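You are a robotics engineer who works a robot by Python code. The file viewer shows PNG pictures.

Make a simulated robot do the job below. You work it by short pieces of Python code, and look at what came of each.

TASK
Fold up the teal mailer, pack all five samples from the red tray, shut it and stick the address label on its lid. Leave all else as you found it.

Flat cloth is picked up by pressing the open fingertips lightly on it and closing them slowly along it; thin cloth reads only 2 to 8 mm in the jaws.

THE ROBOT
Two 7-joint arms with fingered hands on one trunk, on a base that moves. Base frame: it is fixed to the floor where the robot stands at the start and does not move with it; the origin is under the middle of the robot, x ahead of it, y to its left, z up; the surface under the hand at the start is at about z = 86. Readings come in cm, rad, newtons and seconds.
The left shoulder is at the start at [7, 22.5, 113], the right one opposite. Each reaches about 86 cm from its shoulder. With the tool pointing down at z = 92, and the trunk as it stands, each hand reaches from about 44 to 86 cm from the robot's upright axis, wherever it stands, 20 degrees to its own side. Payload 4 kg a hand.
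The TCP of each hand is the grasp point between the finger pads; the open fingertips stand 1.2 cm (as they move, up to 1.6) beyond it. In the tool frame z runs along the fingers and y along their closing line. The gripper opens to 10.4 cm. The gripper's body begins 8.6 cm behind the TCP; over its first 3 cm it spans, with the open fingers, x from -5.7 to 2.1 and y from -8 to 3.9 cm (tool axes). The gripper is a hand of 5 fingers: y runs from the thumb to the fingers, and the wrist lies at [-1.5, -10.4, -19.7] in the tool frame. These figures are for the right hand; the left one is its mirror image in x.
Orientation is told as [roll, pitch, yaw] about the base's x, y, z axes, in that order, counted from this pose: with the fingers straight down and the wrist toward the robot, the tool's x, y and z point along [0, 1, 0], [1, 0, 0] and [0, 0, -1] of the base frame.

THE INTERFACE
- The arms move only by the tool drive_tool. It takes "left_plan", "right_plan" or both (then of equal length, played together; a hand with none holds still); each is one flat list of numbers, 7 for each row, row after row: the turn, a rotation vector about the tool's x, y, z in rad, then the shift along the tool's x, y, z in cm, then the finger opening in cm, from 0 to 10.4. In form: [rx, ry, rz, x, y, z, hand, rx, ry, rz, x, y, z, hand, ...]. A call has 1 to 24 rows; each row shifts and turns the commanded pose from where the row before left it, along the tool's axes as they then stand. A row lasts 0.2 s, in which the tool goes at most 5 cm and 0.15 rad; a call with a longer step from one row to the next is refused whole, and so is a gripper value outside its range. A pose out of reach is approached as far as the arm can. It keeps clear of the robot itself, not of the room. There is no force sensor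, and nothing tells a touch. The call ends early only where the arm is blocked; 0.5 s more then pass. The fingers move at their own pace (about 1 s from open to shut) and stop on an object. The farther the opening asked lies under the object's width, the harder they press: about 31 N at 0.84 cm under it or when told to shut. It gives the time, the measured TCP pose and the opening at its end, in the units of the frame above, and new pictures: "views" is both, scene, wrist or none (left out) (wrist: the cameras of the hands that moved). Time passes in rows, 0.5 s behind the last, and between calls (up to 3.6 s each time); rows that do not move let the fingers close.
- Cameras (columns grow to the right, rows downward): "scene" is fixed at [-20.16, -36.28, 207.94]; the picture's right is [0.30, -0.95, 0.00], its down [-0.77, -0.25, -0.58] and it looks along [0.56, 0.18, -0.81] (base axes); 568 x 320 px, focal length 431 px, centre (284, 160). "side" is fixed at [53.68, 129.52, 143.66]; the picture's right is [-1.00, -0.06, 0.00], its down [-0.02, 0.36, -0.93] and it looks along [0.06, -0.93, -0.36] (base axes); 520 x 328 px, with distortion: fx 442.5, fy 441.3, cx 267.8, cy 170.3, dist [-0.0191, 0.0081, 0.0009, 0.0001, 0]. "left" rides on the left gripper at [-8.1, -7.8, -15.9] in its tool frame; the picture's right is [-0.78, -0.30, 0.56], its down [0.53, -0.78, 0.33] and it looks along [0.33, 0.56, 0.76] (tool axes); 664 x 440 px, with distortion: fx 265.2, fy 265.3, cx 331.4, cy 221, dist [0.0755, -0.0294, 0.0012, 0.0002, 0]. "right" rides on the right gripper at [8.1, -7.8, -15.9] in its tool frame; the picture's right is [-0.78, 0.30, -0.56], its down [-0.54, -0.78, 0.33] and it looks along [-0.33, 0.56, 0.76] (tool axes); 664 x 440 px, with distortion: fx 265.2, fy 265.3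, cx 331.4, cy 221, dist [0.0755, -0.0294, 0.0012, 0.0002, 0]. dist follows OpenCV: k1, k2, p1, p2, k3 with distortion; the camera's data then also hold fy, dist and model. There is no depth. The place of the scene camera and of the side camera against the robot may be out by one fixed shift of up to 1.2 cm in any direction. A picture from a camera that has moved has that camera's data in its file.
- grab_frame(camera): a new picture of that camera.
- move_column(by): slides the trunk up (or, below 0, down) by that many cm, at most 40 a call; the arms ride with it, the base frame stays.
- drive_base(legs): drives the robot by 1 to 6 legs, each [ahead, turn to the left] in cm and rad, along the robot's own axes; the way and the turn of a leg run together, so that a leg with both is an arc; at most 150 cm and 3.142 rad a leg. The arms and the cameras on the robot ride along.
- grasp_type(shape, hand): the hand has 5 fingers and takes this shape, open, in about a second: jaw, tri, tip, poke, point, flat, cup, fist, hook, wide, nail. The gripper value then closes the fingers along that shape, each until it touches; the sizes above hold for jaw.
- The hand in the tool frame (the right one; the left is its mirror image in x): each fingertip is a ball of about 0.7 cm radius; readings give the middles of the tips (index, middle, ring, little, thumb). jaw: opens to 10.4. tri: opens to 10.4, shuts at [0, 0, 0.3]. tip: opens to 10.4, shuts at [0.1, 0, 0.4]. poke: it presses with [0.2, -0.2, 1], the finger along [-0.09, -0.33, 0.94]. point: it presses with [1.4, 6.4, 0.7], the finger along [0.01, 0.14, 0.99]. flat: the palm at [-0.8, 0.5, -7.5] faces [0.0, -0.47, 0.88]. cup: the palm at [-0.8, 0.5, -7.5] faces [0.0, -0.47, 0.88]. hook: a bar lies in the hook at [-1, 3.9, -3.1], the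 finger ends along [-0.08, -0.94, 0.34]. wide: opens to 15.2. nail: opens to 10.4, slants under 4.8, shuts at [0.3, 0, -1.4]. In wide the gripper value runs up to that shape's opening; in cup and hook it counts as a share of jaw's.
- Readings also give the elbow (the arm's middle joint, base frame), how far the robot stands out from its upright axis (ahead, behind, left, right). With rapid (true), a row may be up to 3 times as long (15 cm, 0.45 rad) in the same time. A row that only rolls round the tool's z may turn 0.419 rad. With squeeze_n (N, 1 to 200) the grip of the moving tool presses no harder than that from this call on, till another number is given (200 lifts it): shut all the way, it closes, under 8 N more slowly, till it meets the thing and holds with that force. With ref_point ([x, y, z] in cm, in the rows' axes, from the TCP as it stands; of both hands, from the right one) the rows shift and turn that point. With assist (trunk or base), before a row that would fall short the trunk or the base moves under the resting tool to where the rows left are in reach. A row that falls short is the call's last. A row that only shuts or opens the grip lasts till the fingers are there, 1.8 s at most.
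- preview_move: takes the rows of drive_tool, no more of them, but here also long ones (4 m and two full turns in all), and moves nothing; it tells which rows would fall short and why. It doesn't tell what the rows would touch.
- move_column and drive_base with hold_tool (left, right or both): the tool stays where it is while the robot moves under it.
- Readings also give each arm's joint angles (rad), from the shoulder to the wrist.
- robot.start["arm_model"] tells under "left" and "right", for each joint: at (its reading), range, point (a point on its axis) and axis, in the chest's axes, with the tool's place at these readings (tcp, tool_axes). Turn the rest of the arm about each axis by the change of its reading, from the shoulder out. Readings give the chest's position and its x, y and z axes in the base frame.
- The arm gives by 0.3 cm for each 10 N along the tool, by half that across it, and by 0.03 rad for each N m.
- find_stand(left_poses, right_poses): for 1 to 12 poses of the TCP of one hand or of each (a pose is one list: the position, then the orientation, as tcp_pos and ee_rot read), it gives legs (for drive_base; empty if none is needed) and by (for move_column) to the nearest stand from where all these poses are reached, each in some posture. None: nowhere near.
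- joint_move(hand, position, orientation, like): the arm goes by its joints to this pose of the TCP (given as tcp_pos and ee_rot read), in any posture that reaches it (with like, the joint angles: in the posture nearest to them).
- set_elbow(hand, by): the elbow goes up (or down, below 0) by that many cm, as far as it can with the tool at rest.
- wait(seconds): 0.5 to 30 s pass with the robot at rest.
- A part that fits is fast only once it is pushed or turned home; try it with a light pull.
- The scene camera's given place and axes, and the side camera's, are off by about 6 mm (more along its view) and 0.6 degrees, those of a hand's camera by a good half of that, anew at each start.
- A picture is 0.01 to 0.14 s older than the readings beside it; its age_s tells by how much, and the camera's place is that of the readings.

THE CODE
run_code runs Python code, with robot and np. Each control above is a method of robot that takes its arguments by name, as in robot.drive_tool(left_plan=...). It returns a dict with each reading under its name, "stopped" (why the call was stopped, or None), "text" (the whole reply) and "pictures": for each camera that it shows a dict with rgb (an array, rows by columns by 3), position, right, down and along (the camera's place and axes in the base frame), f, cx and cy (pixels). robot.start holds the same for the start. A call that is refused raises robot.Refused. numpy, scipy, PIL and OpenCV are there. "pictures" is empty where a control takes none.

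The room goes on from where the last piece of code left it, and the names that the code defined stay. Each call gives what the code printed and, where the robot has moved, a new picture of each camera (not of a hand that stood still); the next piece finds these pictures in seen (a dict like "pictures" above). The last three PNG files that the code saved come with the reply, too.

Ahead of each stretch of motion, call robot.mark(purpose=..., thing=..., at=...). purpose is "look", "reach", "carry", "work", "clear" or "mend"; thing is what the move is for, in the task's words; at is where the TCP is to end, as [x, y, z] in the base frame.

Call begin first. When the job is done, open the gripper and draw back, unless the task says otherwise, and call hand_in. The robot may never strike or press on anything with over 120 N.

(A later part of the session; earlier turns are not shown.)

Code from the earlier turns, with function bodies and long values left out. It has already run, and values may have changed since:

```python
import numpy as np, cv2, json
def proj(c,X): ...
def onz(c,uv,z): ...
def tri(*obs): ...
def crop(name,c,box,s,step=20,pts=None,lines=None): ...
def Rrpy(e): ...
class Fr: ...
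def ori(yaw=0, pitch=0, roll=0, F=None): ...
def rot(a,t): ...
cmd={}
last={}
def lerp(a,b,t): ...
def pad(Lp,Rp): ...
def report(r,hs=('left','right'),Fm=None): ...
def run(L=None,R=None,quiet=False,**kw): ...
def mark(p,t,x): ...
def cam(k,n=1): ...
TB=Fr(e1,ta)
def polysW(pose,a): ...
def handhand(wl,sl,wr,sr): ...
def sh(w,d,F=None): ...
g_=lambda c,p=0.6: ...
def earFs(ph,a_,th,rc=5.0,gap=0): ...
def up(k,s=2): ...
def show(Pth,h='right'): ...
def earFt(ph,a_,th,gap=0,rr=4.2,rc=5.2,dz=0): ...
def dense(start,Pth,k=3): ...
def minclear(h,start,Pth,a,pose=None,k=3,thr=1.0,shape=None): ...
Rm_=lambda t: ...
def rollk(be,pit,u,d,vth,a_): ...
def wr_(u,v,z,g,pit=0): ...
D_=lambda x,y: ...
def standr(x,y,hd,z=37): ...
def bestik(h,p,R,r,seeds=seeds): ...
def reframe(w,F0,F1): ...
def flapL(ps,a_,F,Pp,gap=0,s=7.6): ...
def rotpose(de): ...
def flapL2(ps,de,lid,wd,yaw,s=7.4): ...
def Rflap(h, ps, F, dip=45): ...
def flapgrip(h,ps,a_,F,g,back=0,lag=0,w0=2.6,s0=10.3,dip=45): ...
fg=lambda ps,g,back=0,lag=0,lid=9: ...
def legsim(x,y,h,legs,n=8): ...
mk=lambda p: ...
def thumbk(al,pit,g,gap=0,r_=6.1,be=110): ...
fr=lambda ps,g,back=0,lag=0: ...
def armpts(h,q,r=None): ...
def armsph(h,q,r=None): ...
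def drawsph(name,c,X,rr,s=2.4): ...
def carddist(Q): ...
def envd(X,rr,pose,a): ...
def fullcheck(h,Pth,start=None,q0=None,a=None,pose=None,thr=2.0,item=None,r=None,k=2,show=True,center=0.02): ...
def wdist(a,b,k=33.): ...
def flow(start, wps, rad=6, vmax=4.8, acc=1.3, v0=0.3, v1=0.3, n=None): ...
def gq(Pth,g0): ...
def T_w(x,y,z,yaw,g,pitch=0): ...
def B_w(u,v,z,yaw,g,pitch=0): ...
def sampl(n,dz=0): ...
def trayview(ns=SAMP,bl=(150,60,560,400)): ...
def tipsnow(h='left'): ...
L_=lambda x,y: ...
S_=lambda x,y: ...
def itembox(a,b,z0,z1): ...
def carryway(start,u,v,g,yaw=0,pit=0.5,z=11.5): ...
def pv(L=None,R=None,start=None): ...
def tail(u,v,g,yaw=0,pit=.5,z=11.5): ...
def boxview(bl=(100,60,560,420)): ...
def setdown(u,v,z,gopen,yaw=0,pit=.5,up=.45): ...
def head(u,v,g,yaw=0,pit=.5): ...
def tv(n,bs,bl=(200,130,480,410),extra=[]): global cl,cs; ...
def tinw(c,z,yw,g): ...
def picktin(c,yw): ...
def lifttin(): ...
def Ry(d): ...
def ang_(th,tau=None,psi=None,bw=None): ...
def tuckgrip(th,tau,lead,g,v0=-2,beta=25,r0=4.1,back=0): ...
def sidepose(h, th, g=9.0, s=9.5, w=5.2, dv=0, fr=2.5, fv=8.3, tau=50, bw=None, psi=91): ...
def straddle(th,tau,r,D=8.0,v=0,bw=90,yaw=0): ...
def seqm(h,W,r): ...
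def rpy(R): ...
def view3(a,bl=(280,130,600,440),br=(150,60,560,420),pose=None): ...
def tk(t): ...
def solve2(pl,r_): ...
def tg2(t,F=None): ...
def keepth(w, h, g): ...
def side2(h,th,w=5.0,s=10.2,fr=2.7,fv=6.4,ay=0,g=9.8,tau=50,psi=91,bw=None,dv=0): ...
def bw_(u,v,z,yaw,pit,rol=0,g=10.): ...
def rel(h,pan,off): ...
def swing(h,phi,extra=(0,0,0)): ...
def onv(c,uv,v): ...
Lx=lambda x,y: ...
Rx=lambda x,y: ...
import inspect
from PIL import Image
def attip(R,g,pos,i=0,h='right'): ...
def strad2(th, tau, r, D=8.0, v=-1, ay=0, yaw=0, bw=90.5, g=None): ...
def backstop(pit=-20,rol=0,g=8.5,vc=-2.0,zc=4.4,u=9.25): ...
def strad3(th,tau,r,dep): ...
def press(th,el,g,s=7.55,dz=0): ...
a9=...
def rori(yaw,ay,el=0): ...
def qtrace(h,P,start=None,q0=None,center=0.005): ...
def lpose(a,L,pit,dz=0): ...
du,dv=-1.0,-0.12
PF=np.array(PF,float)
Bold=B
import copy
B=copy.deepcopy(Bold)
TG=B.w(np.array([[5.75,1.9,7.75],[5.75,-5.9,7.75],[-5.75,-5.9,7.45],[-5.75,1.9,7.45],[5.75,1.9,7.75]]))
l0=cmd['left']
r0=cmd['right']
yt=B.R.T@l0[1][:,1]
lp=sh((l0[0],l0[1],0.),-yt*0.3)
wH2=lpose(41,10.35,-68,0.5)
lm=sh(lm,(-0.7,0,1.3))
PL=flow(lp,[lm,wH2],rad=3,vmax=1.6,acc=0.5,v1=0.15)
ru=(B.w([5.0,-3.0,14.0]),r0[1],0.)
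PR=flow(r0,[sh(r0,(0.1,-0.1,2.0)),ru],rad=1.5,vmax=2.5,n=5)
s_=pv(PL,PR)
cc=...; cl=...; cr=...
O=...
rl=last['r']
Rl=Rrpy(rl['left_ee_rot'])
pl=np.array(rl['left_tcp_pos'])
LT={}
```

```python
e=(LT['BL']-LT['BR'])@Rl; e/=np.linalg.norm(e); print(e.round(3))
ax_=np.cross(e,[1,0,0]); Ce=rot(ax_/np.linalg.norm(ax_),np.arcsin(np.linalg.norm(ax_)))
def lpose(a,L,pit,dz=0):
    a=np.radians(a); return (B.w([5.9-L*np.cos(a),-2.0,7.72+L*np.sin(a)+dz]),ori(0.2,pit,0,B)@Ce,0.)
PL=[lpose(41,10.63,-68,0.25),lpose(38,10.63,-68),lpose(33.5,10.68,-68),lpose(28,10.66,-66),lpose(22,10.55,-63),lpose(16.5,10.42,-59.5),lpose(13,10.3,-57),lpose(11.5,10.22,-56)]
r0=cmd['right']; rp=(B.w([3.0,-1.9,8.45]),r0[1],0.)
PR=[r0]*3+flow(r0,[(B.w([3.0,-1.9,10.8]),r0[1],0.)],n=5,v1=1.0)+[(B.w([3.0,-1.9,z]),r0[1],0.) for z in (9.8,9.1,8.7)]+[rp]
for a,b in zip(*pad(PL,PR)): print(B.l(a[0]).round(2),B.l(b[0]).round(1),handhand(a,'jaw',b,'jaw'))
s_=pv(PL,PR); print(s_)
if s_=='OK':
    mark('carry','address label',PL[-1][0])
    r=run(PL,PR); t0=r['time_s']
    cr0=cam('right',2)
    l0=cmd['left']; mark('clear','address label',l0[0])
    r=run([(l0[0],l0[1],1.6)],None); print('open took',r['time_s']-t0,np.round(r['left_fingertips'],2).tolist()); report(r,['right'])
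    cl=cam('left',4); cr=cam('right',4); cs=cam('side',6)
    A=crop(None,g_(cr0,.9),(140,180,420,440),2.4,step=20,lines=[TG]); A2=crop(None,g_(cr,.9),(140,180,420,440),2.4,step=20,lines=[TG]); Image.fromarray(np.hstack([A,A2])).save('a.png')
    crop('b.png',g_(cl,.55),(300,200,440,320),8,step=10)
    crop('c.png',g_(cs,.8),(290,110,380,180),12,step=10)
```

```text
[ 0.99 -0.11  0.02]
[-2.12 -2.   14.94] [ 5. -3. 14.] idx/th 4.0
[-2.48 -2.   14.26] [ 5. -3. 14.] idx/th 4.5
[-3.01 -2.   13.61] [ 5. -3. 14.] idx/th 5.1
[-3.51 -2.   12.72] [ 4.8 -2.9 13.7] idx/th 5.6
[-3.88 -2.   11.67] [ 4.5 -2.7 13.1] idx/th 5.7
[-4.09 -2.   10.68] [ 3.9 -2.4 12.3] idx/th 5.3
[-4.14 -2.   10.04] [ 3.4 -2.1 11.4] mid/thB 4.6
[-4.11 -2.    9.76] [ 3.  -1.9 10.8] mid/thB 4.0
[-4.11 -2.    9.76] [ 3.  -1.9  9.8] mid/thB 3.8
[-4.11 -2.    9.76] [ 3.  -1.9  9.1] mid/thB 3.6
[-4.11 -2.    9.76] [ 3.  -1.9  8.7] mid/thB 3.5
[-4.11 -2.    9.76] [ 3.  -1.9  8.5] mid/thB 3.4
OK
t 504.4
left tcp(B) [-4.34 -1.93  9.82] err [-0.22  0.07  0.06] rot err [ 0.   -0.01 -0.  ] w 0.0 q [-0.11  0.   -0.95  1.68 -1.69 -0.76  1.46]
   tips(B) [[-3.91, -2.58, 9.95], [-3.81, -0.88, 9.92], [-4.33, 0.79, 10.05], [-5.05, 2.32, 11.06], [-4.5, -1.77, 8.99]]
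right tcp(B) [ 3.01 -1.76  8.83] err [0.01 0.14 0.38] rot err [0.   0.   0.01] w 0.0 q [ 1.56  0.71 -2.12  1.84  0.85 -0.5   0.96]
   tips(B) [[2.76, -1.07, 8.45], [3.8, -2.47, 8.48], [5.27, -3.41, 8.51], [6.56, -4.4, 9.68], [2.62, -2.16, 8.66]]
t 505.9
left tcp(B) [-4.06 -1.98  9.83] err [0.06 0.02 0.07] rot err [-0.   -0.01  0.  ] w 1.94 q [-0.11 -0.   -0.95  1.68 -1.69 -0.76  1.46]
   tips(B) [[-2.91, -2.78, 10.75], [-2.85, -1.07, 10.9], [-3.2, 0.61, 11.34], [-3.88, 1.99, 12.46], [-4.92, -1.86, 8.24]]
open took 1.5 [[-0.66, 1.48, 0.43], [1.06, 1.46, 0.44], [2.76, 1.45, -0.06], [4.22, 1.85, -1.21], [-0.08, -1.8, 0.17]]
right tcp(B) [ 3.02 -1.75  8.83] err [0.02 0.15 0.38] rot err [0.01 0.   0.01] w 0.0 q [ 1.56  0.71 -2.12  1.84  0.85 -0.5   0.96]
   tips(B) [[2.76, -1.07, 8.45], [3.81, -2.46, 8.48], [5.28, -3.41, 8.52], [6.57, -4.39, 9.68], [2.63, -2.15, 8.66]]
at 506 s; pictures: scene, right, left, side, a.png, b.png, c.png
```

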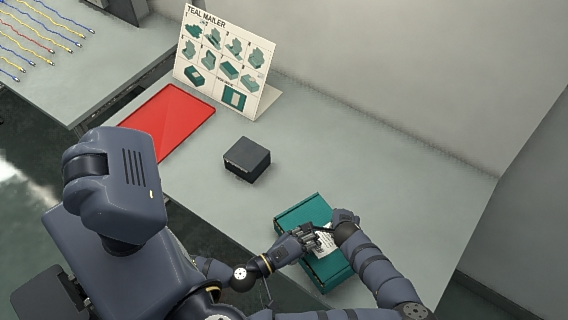

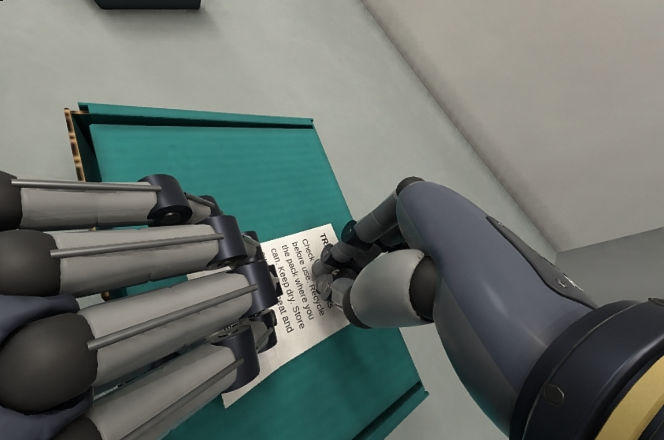

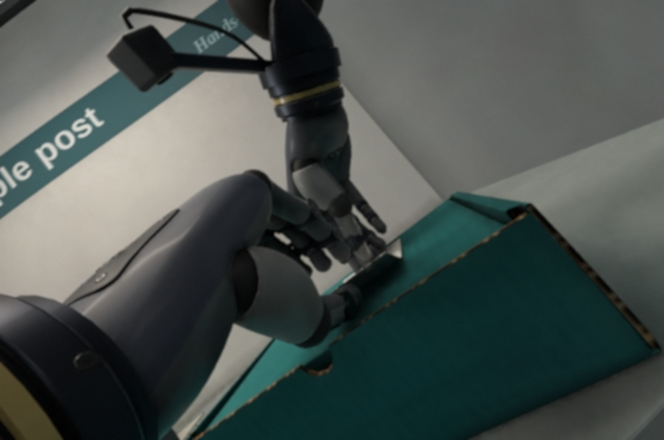

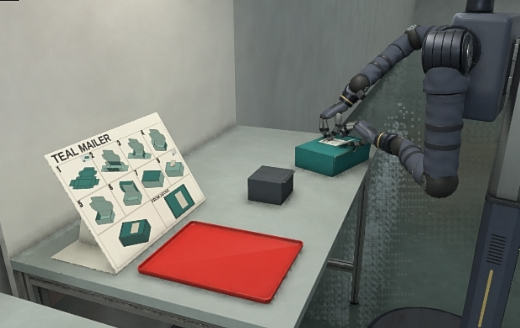

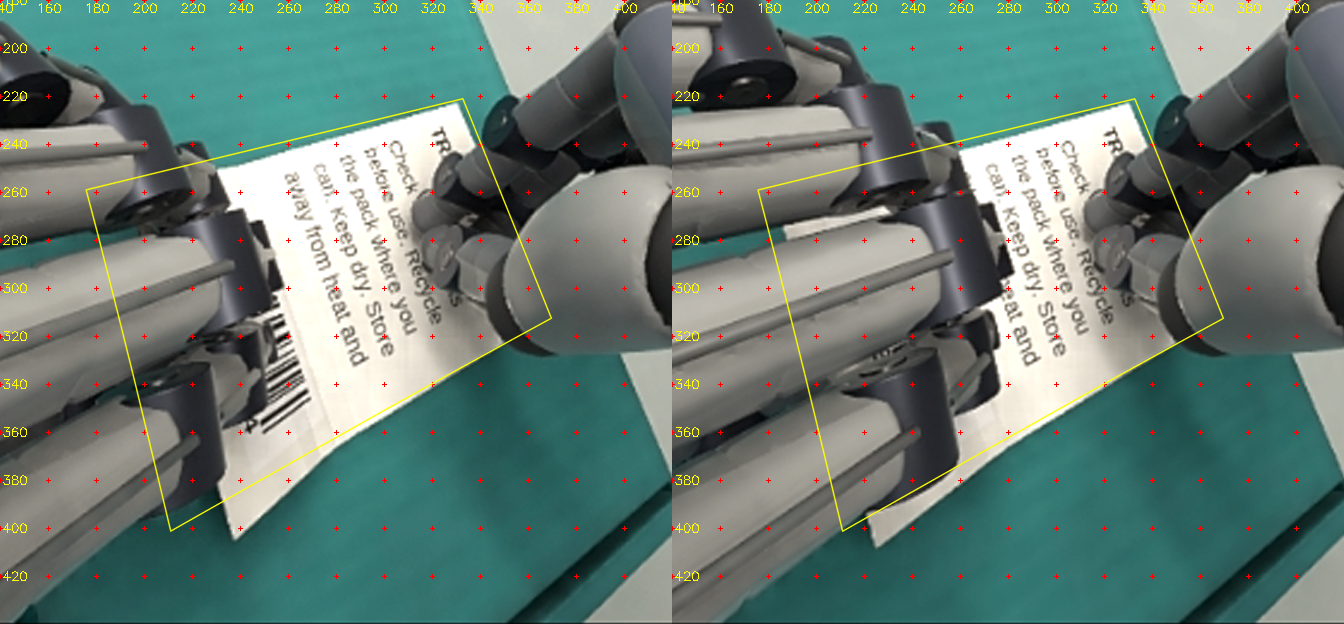

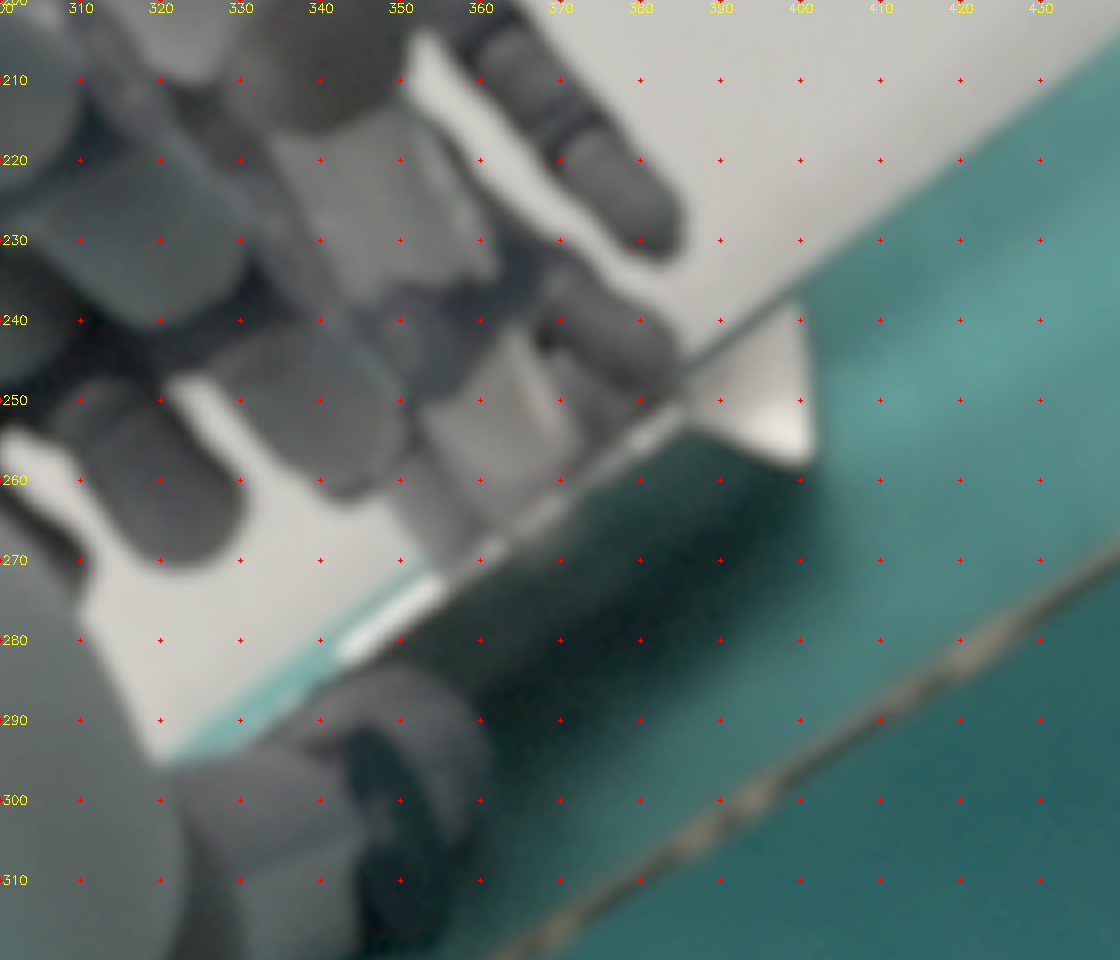

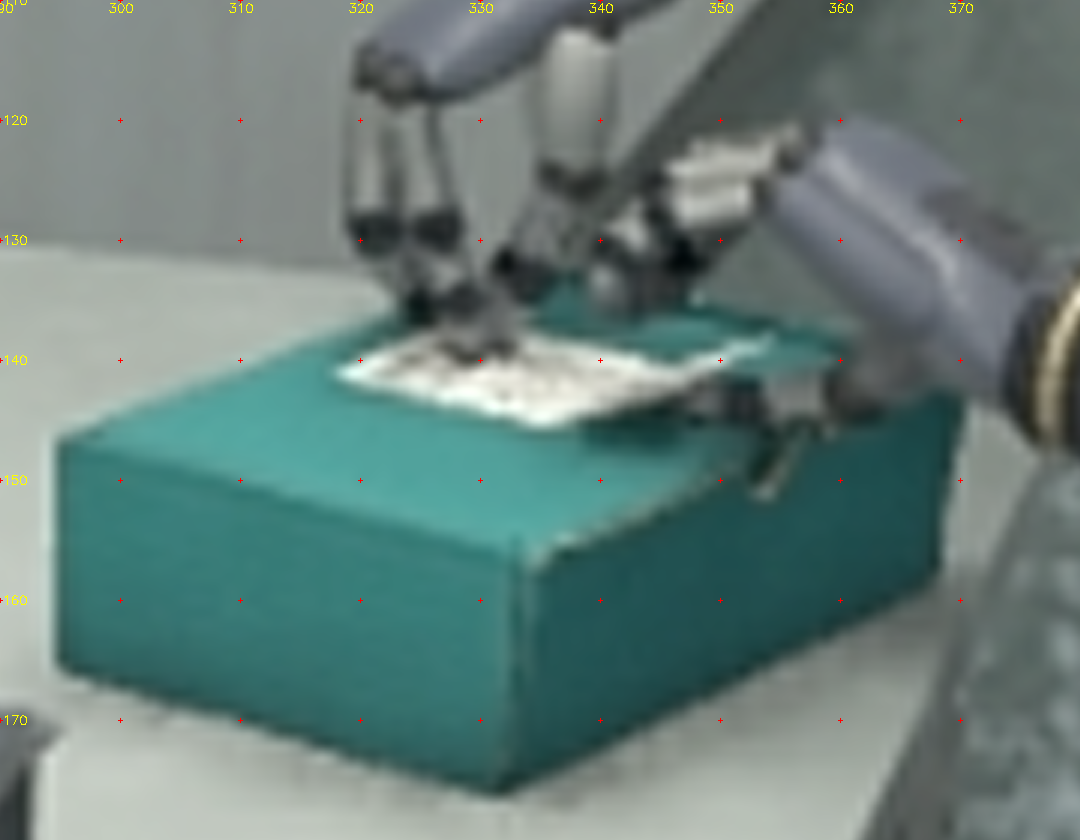

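```python
l0=cmd['left']
PL=[sh(l0,(-0.4,0,0.08)),sh(l0,(-1.0,0,0.2))]
mark('clear','address label',PL[-1][0])
r=run(PL,None); report(r,['right']); cr0=cr
cl=cam('left',4); cr=cam('right',4)
A=crop(None,g_(cr0,.9),(140,100,440,440),2.2,step=20,lines=[TG]); A2=crop(None,g_(cr,.9),(140,100,440,440),2.2,step=20,lines=[TG]); Image.fromarray(np.hstack([A,A2])).save('a.png')
crop('b.png',g_(cl,.55),(300,200,440,320),8,step=10)
```

```text
t 506.9
left tcp(B) [-5.05 -2.    9.95] err [ 0.06 -0.   -0.01] rot err [-0.   -0.01  0.  ] w 1.63 q [-0.13  0.01 -0.96  1.7  -1.7  -0.76  1.45]
   tips(B) [[-3.9, -2.81, 10.87], [-3.84, -1.1, 11.02], [-4.2, 0.58, 11.47], [-4.88, 1.96, 12.58], [-5.83, -1.71, 8.23]]
right tcp(B) [ 3.03 -1.72  8.85] err [0.03 0.18 0.4 ] rot err [0.01 0.   0.01] w 0.0 q [ 1.56  0.71 -2.12  1.84  0.85 -0.5   0.96]
   tips(B) [[2.78, -1.03, 8.47], [3.93, -2.32, 8.45], [5.29, -3.37, 8.53], [6.58, -4.36, 9.69], [2.64, -2.12, 8.68]]
at 507 s; pictures: scene, left, side, a.png, b.png
```

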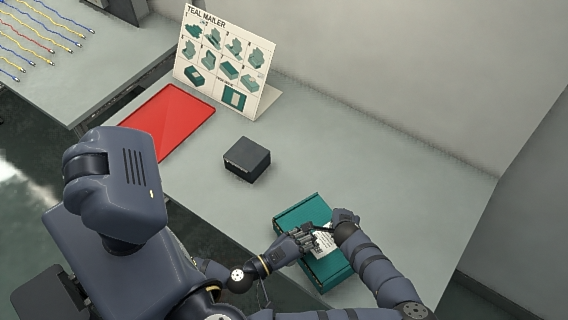

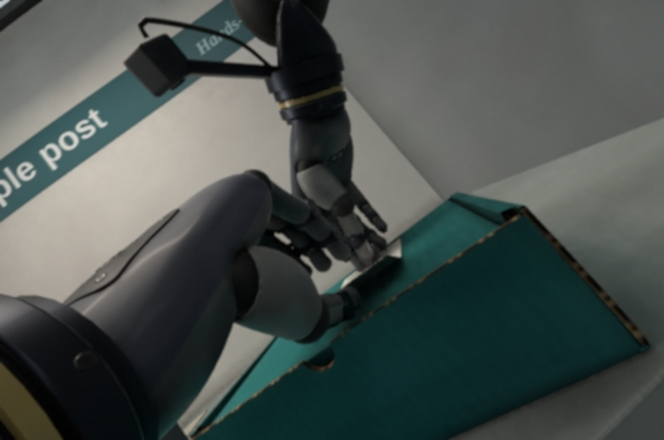

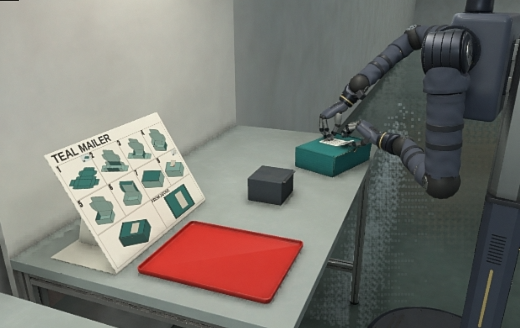

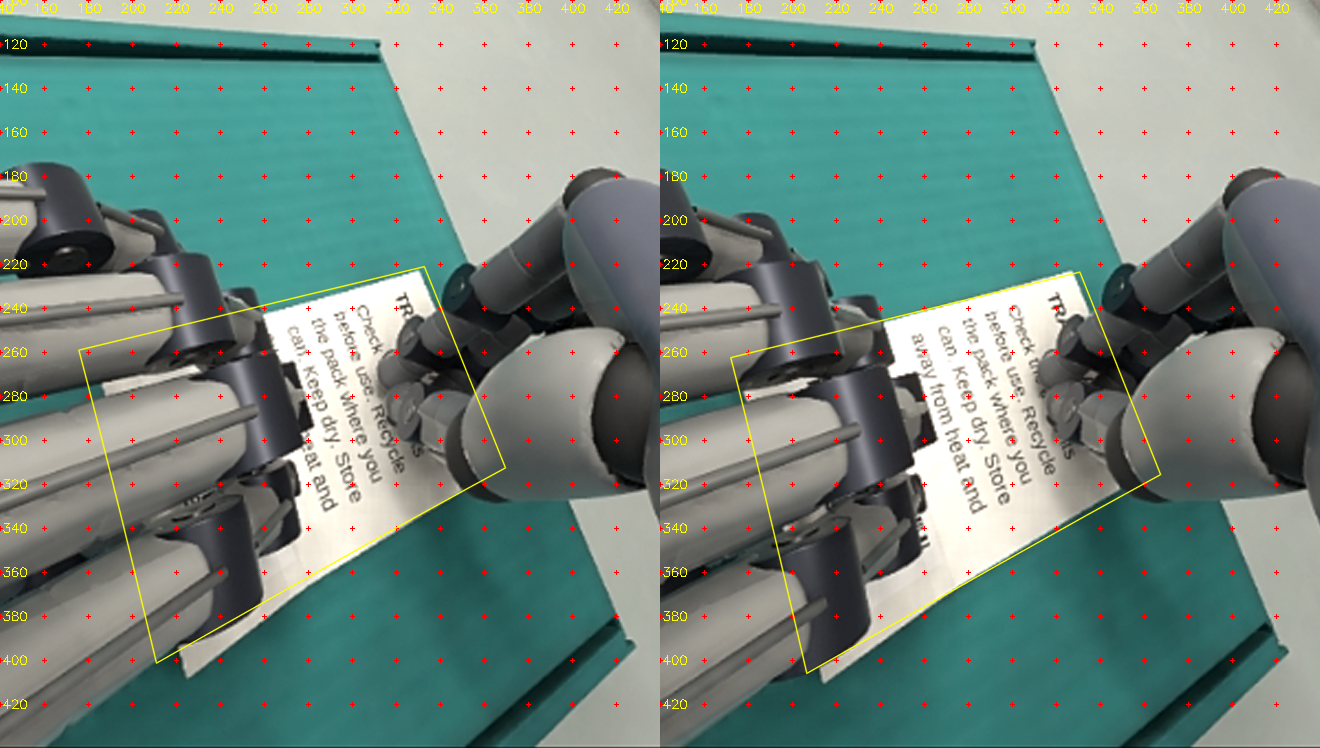

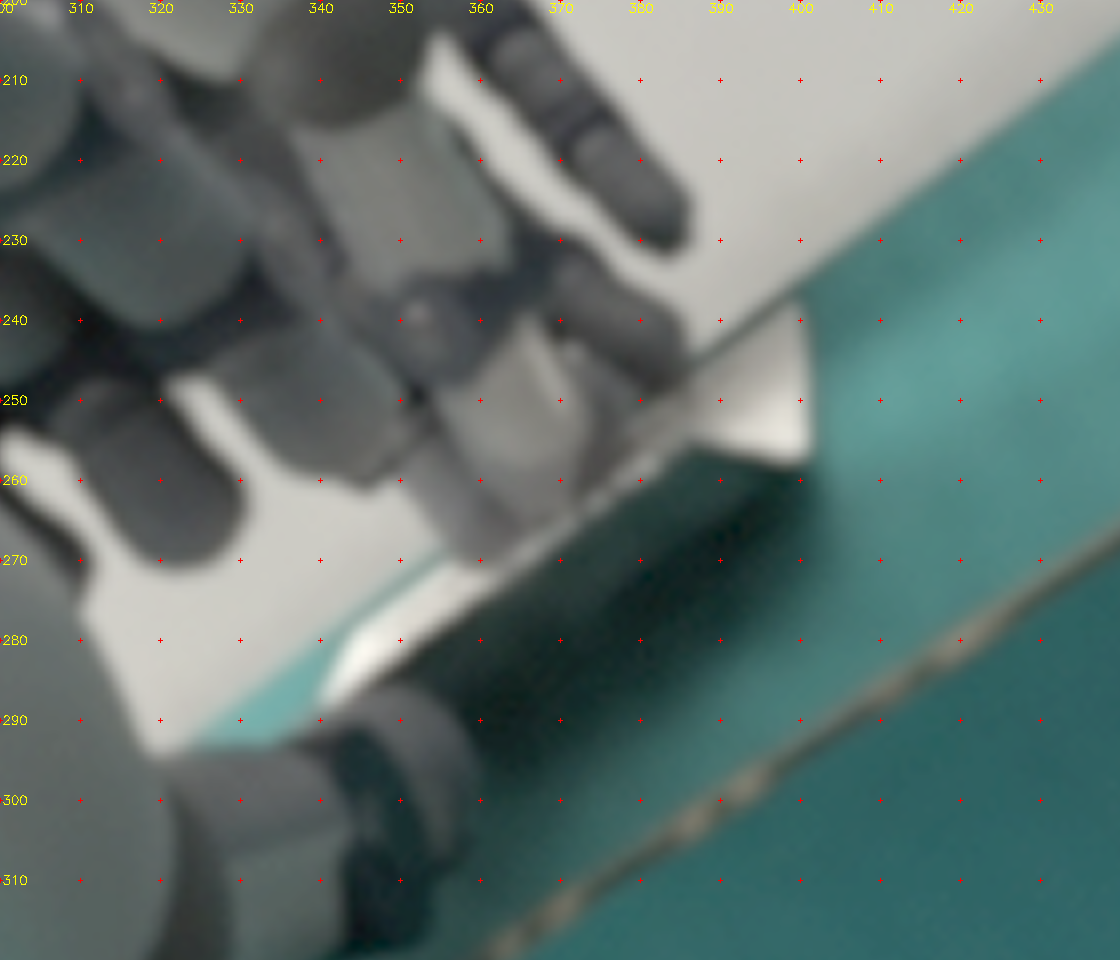

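```python
l0=cmd['left']; r0=cmd['right']
lE=bw_(-13.5,21,16,8,-55,0,6.)
PL=gq(flow(l0,[sh(l0,(-1.6,0,0.9)),(sh(l0,(-7,2,4.8))[0],l0[1],1.6),lE],rad=[1.5,5],vmax=4,acc=0.9),1.6)
def sm(u,v,yaw,dz=0): return (B.w([u,v,8.56-0.038*(3.0-u)+dz]),rori(yaw,4),0.)
PRs=[lerp(r0,sm(0.6,-0.6,30),t) for t in (0.15,0.42,0.75,1)]
PR=[r0]*4+PRs
q=fullcheck('left',PL,a=ang_(-2,87,87,90.5),thr=1.5,center=0.002); s_=pv(PL,PR); print(s_)
if s_=='OK':
    mark('clear','address label',lE[0]); run(PL[:4],None,quiet=True) if False else None
    r=run(PL,PR); cr0=cr
    cr=cam('right',4); cc=cam('scene',4)
    crop('a.png',g_(cr,.9),(100,100,480,440),3,step=20,lines=[TG]+polysW(PF,a9)[3:4])
    crop('c.png',g_(cc,1),(265,185,375,298),9,step=10,lines=[TG]+polysW(PF,a9))
```

```text
left rows 12 ikerr 0.00 margin (np.float64(0.19), 10.5) maxdq/row 0.11 q [-0.28  0.72 -0.9   2.32 -1.43 -1.08  1.58] elbow [-22.  42.  20.] {'fw': (0.6, 'th', -0.5), 'lid': (0.6, 'th', -0.5), 'tuck': (1.0, 'th', -0.5)}
OK
t 509.8
left tcp(B) [-13.52  21.15  16.07] err [-0.02  0.15  0.07] rot err [ 0. -0.  0.] w 6.06 q [-0.49  0.54 -0.64  2.32 -1.51 -0.82  1.54]
   tips(B) [[-10.99, 20.89, 18.75], [-11.36, 22.53, 18.89], [-11.72, 24.25, 19.19], [-12.91, 25.58, 19.95], [-15.46, 20.9, 12.67]]
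right tcp(B) [ 0.73 -0.5   8.77] err [0.13 0.1  0.3 ] rot err [ 0.   -0.01  0.  ] w 0.0 q [ 1.43  0.7  -1.98  1.97  0.57 -0.83  1.38]
   tips(B) [[0.69, 0.17, 8.46], [1.44, -1.32, 8.38], [2.48, -2.69, 8.47], [3.46, -3.98, 9.65], [0.27, -0.88, 8.59]]
at 510 s; pictures: scene, right, left, side, a.png, c.png
```

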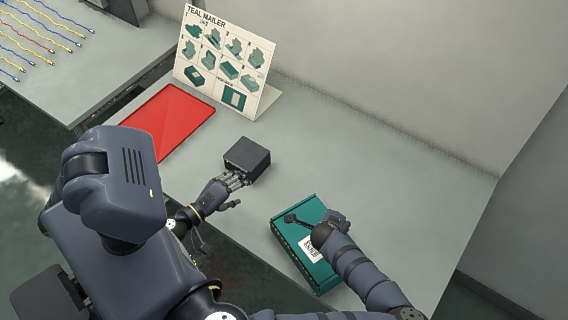

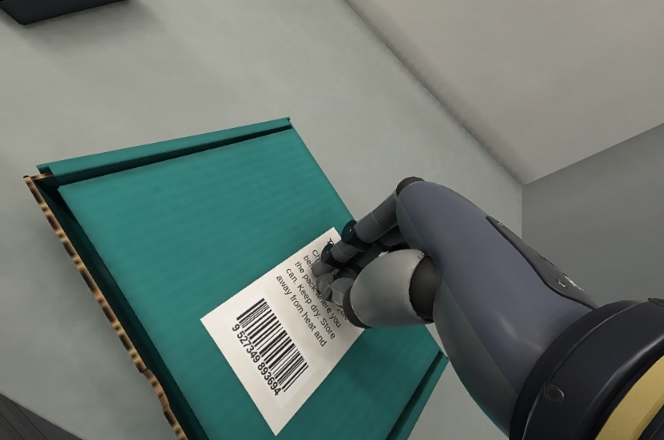

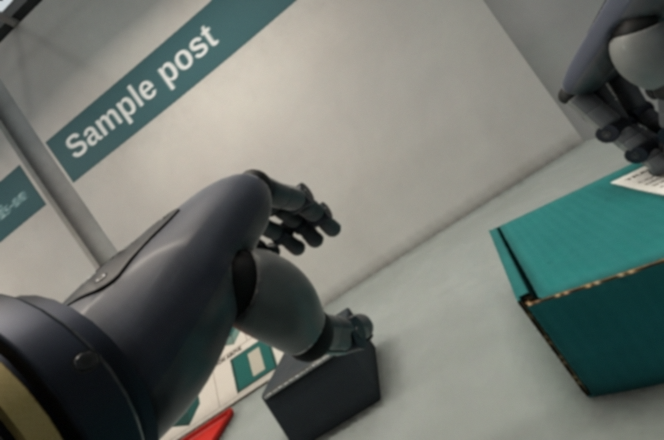

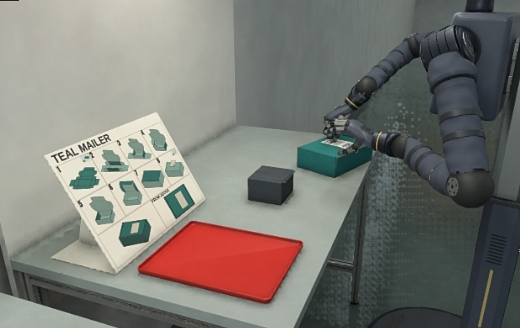

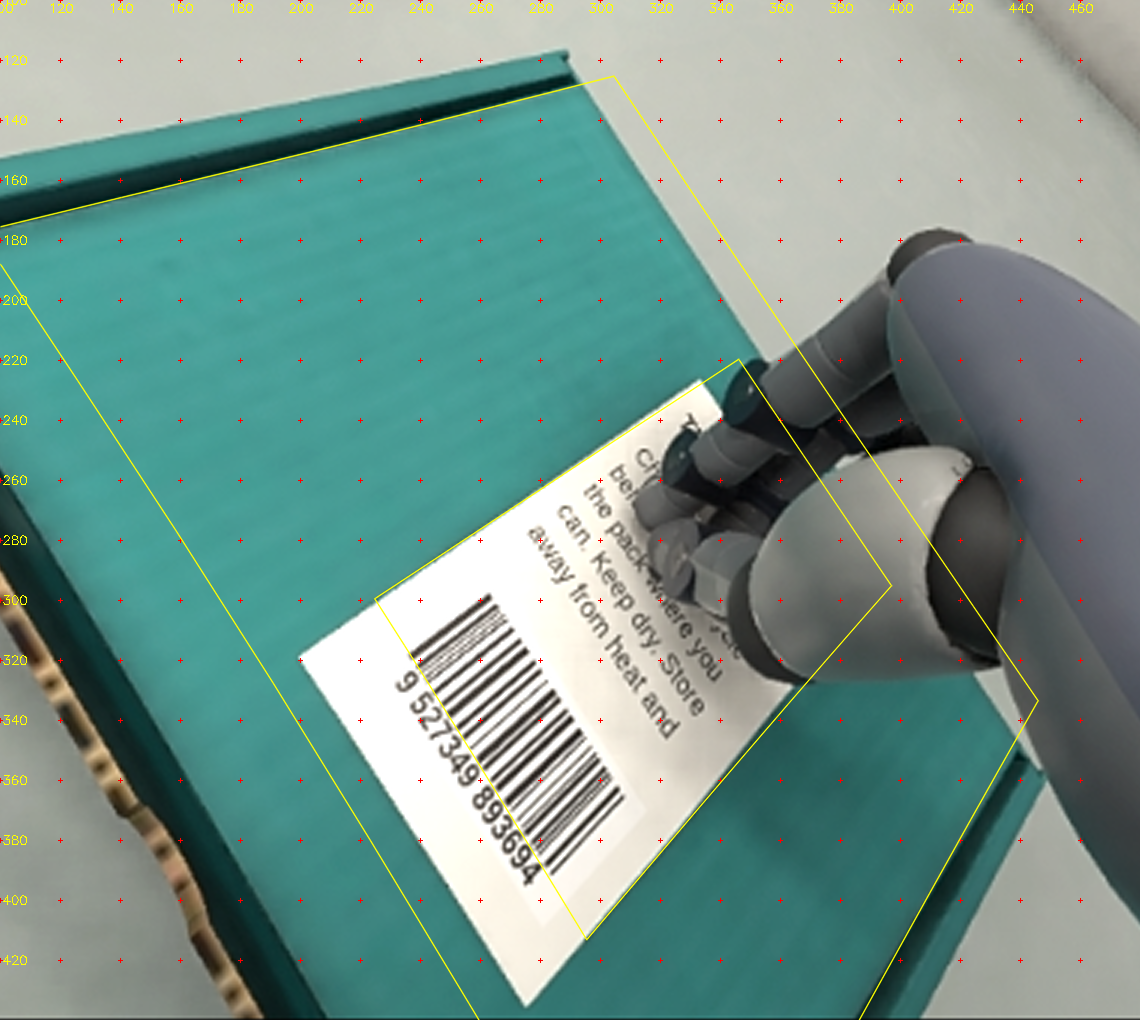

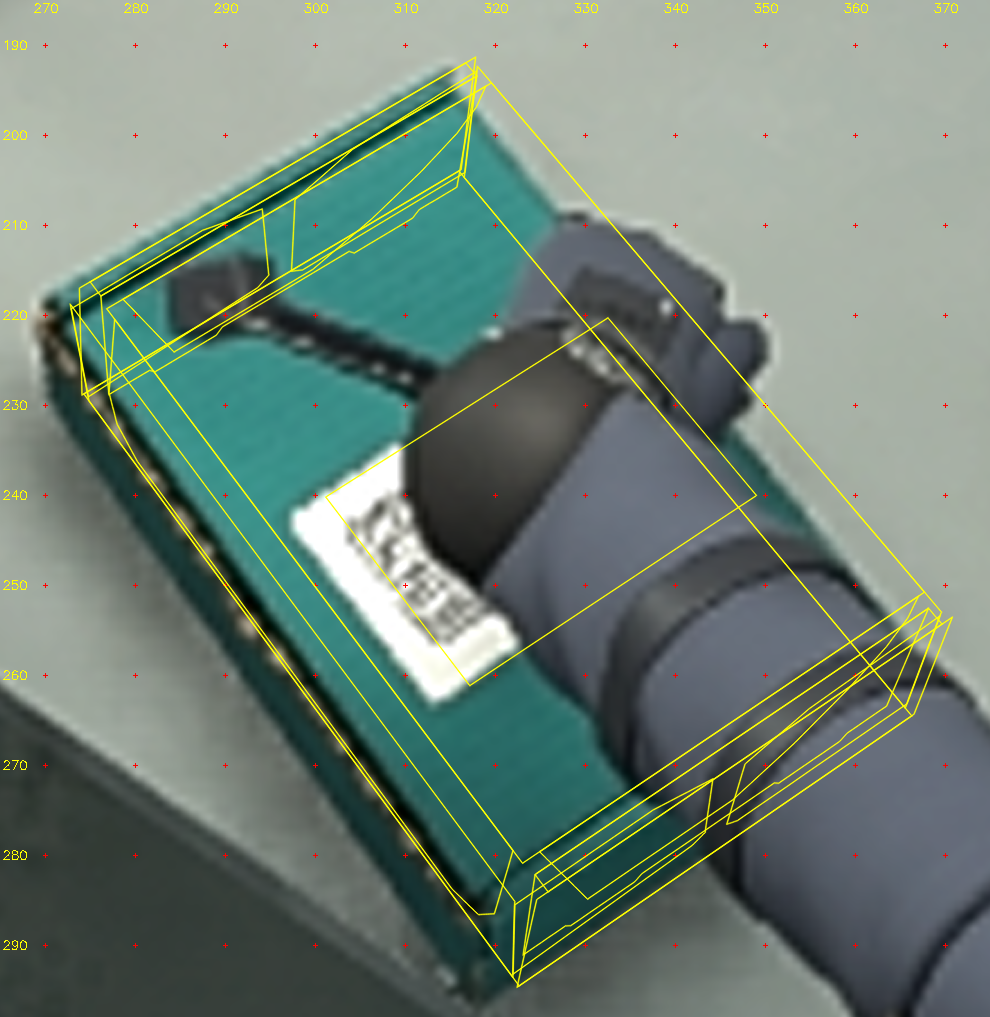

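```python
def oz(c,p,z): return B.l(onz(c,np.array(p,float),86+z))
P={'lab FL':((199.5,319),7.25),'lab FR':((275,435.5),7.25),'lab BL':((333.5,226.5),7.6),'lid BL':((292,128),7.65),'lid FL':((58,187),7.15),'side BL':((289,117),7.65),'side FL':((37.5,166),7.65),'side BR':((447,357),7.65)}
for k,(p,z) in P.items(): print(k,oz(cr,p,z).round(2))
for p in ((315,192.5),(270,218),(318.5,287)): print(oz(cc,p,7.8).round(2))
X=onz(cc,np.array([318.5,296.5]),86.1); print('corner',B.l(X).round(2),TB.l(X).round(2),'edge',TB.l(onz(cc,np.array([300,286.]),86)).round(2))
crop('a.png',g_(cc,.7),(280,260,350,320),12,step=10)
```

```text
lab FL [-7.32  1.77  7.25]
lab FR [-7.16 -5.91  7.25]
lab BL [4.26 2.   7.6 ]
lid BL [ 6.59 11.54  7.65]
lid FL [-9.37 11.72  7.15]
side BL [ 7.04 12.65  7.65]
side FL [-9.61 12.83  7.65]
side BR [  6.61 -12.64   7.65]
[ 7.21 12.71  7.8 ]
[-9.41 12.92  7.8 ]
[-10.  -12.2   7.8]
corner [ -9.49 -12.43   0.1 ] [  0.23 -26.96   0.1 ] edge [ -0.26 -20.93   0.  ]
at 510 s; pictures: a.png
```

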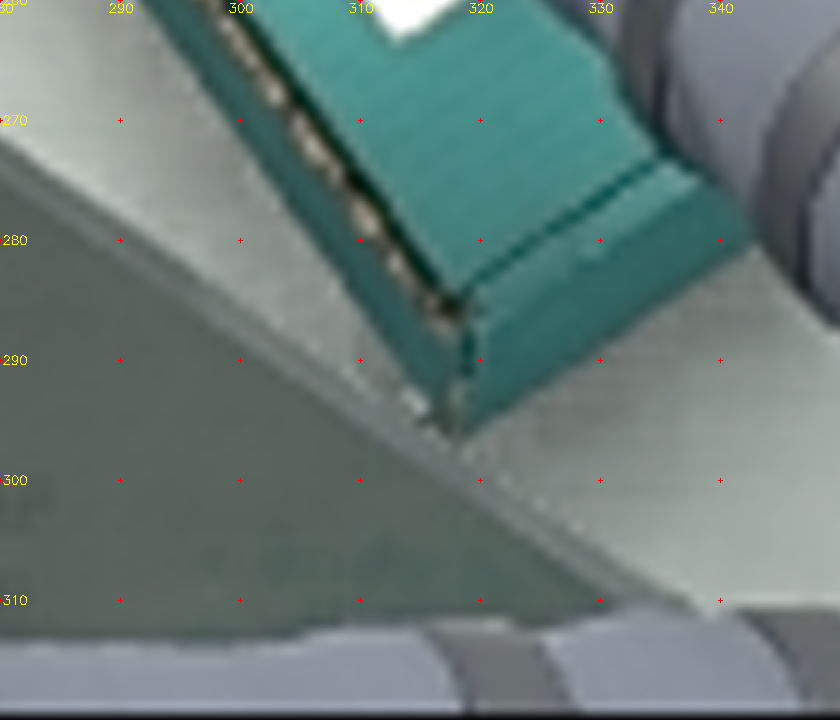

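```python
d_=np.array([-1.45,0.08,0]); PF[:2]+=(B.R@d_)[:2]; POSE=PF.copy(); B=copy.deepcopy(B); B.o=B.o+B.R@d_
TG=B.w(np.array([[5.75,1.9,7.7],[5.75,-5.9,7.7],[-5.75,-5.9,7.3],[-5.75,1.9,7.3],[5.75,1.9,7.7]]))
tt=np.array(last['r']['right_fingertips']); print((tt@(B.R.T@rori(12,4)).T).round(2))
def tap(u,yaw,dz=0,v=-1.0): return (B.w([u-0.4,v,8.40-0.038*(2.15-u)+dz]),rori(yaw,4),0.)
r0=cmd['right']; PR=[sh(r0,(0,0,1.2))]
for u,yw in ((0.9,23),(-1.7,17),(-4.3,12)):
    PR+=[tap(u,yw,1.5),tap(u,yw,0.45),tap(u,yw),tap(u,yw)]+([tap(u,yw,1.25)] if u>-4 else [])
E=PR[-1]; PR+=[sh(E,(x,0,0.05+0.015*x)) for x in (0.4,1.2,2.2,3.2,3.9,4.2)]
q=fullcheck('right',PR,a=ang_(-2,87,87,90.5),thr=-9); s_=pv(None,PR); print(s_)
if s_=='OK':
    mark('work','address label: press it on the lid',PR[14][0])
    for seg in (PR[:5],PR[5:10],PR[10:15]) if False else (PR[:15],): r=run(None,seg)
    cr=cam('right',4); crop('a.png',g_(cr,.9),(100,100,520,440),2.6,step=20,lines=[TG]); PRrest=PR[15:]
```

```text
[[ 0.17  0.65 -0.31]
 [ 0.42 -1.   -0.4 ]
 [ 0.98 -2.63 -0.3 ]
 [ 1.52 -4.16  0.87]
 [-0.57 -0.22 -0.18]]
right rows 21 ikerr 0.00 margin (np.float64(0.3), 11.0) maxdq/row 0.29 q [ 0.81  0.68 -1.32  2.07  0.35 -1.35  1.3 ] elbow [-16. -47.  28.] {}
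OK
t 513.0
right tcp(B) [-4.68 -0.92  8.59] err [0.02 0.08 0.44] rot err [ 0.   -0.01  0.  ] w 0.0 q [ 1.28  0.67 -1.93  2.19  0.37 -1.29  1.78]
   tips(B) [[-4.52, -0.27, 8.28], [-4.26, -1.92, 8.2], [-3.7, -3.55, 8.29], [-3.16, -5.08, 9.46], [-5.25, -1.15, 8.41]]
at 513 s; pictures: scene, right, side, a.png
```

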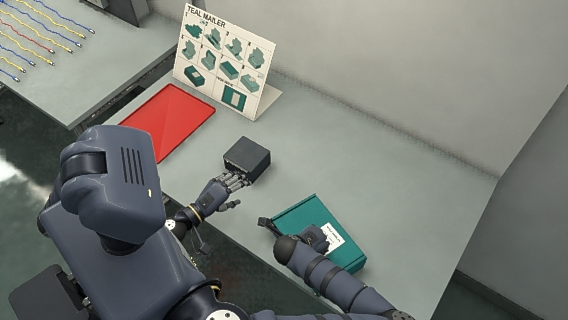

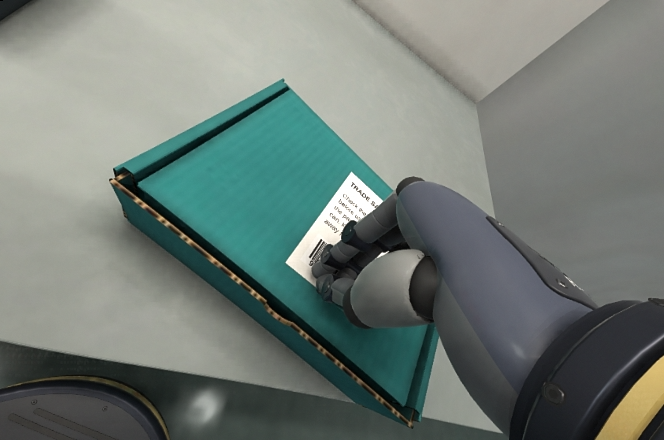

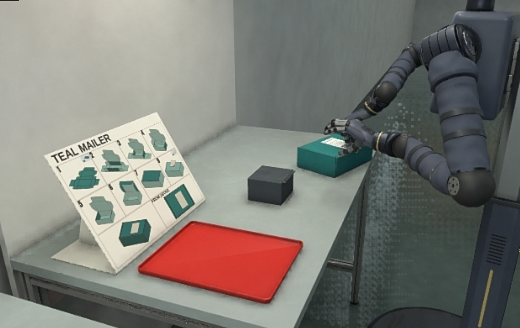

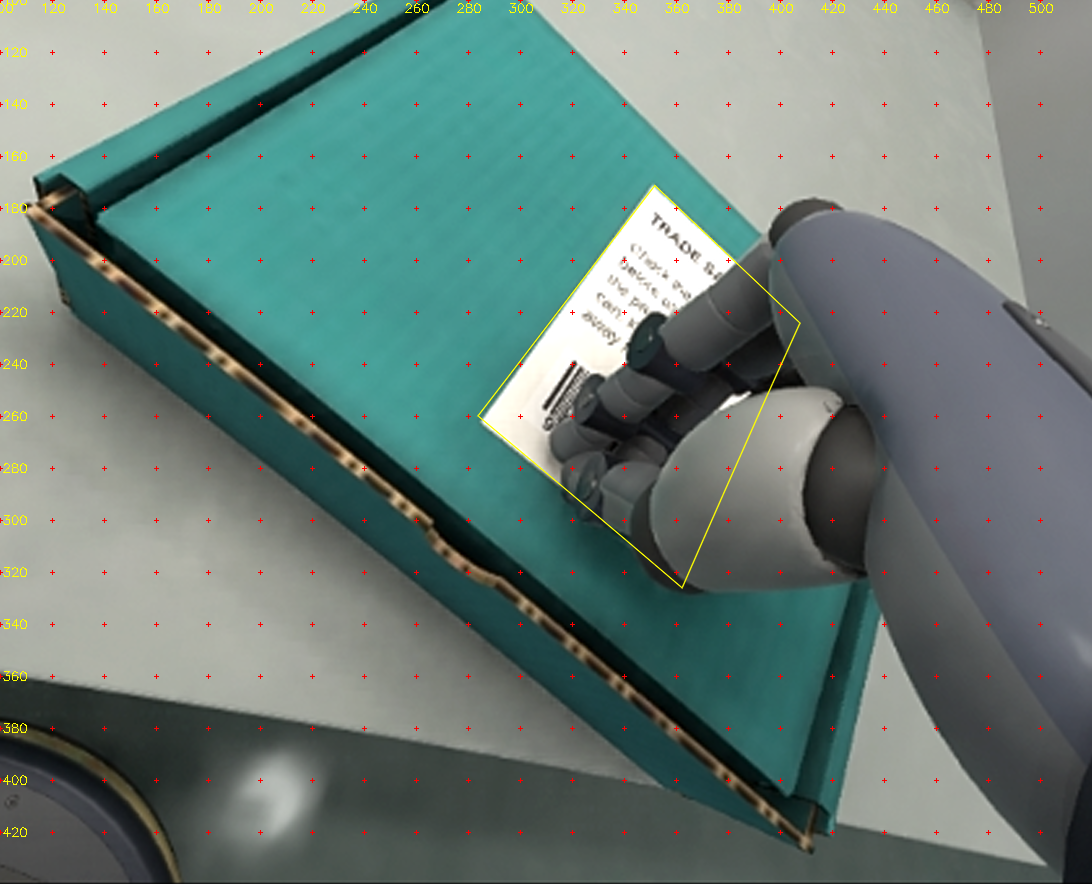

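```python
E=cmd['right']; PR=[sh(E,(x,0.12*x,0.03+0.015*x)) for x in (0.4,1.3,2.5,3.7,4.7,5.3,5.5)]
mark('work','mailer: back from the table edge',PR[-1][0])
r=run(None,PR)
cr=cam('right',4); cc=cam('scene',4)
crop('a.png',g_(cr,.9),(40,40,520,440),2.4,step=20,lines=[TG])
crop('c.png',g_(cc,1),(255,170,385,305),8,step=10,lines=polysW(PF,a9)[:1])
```

```text
t 514.8
right tcp(B) [ 0.48 -0.16  8.68] err [-0.32  0.18  0.41] rot err [0.   0.   0.01] w 0.0 q [ 1.33  0.64 -1.9   2.04  0.48 -1.16  1.69]
   tips(B) [[0.51, 0.51, 8.35], [0.68, -1.13, 8.25], [1.47, -2.78, 8.37], [2.03, -4.31, 9.54], [-0.09, -0.38, 8.5]]
at 515 s; pictures: scene, right, side, a.png, c.png
```

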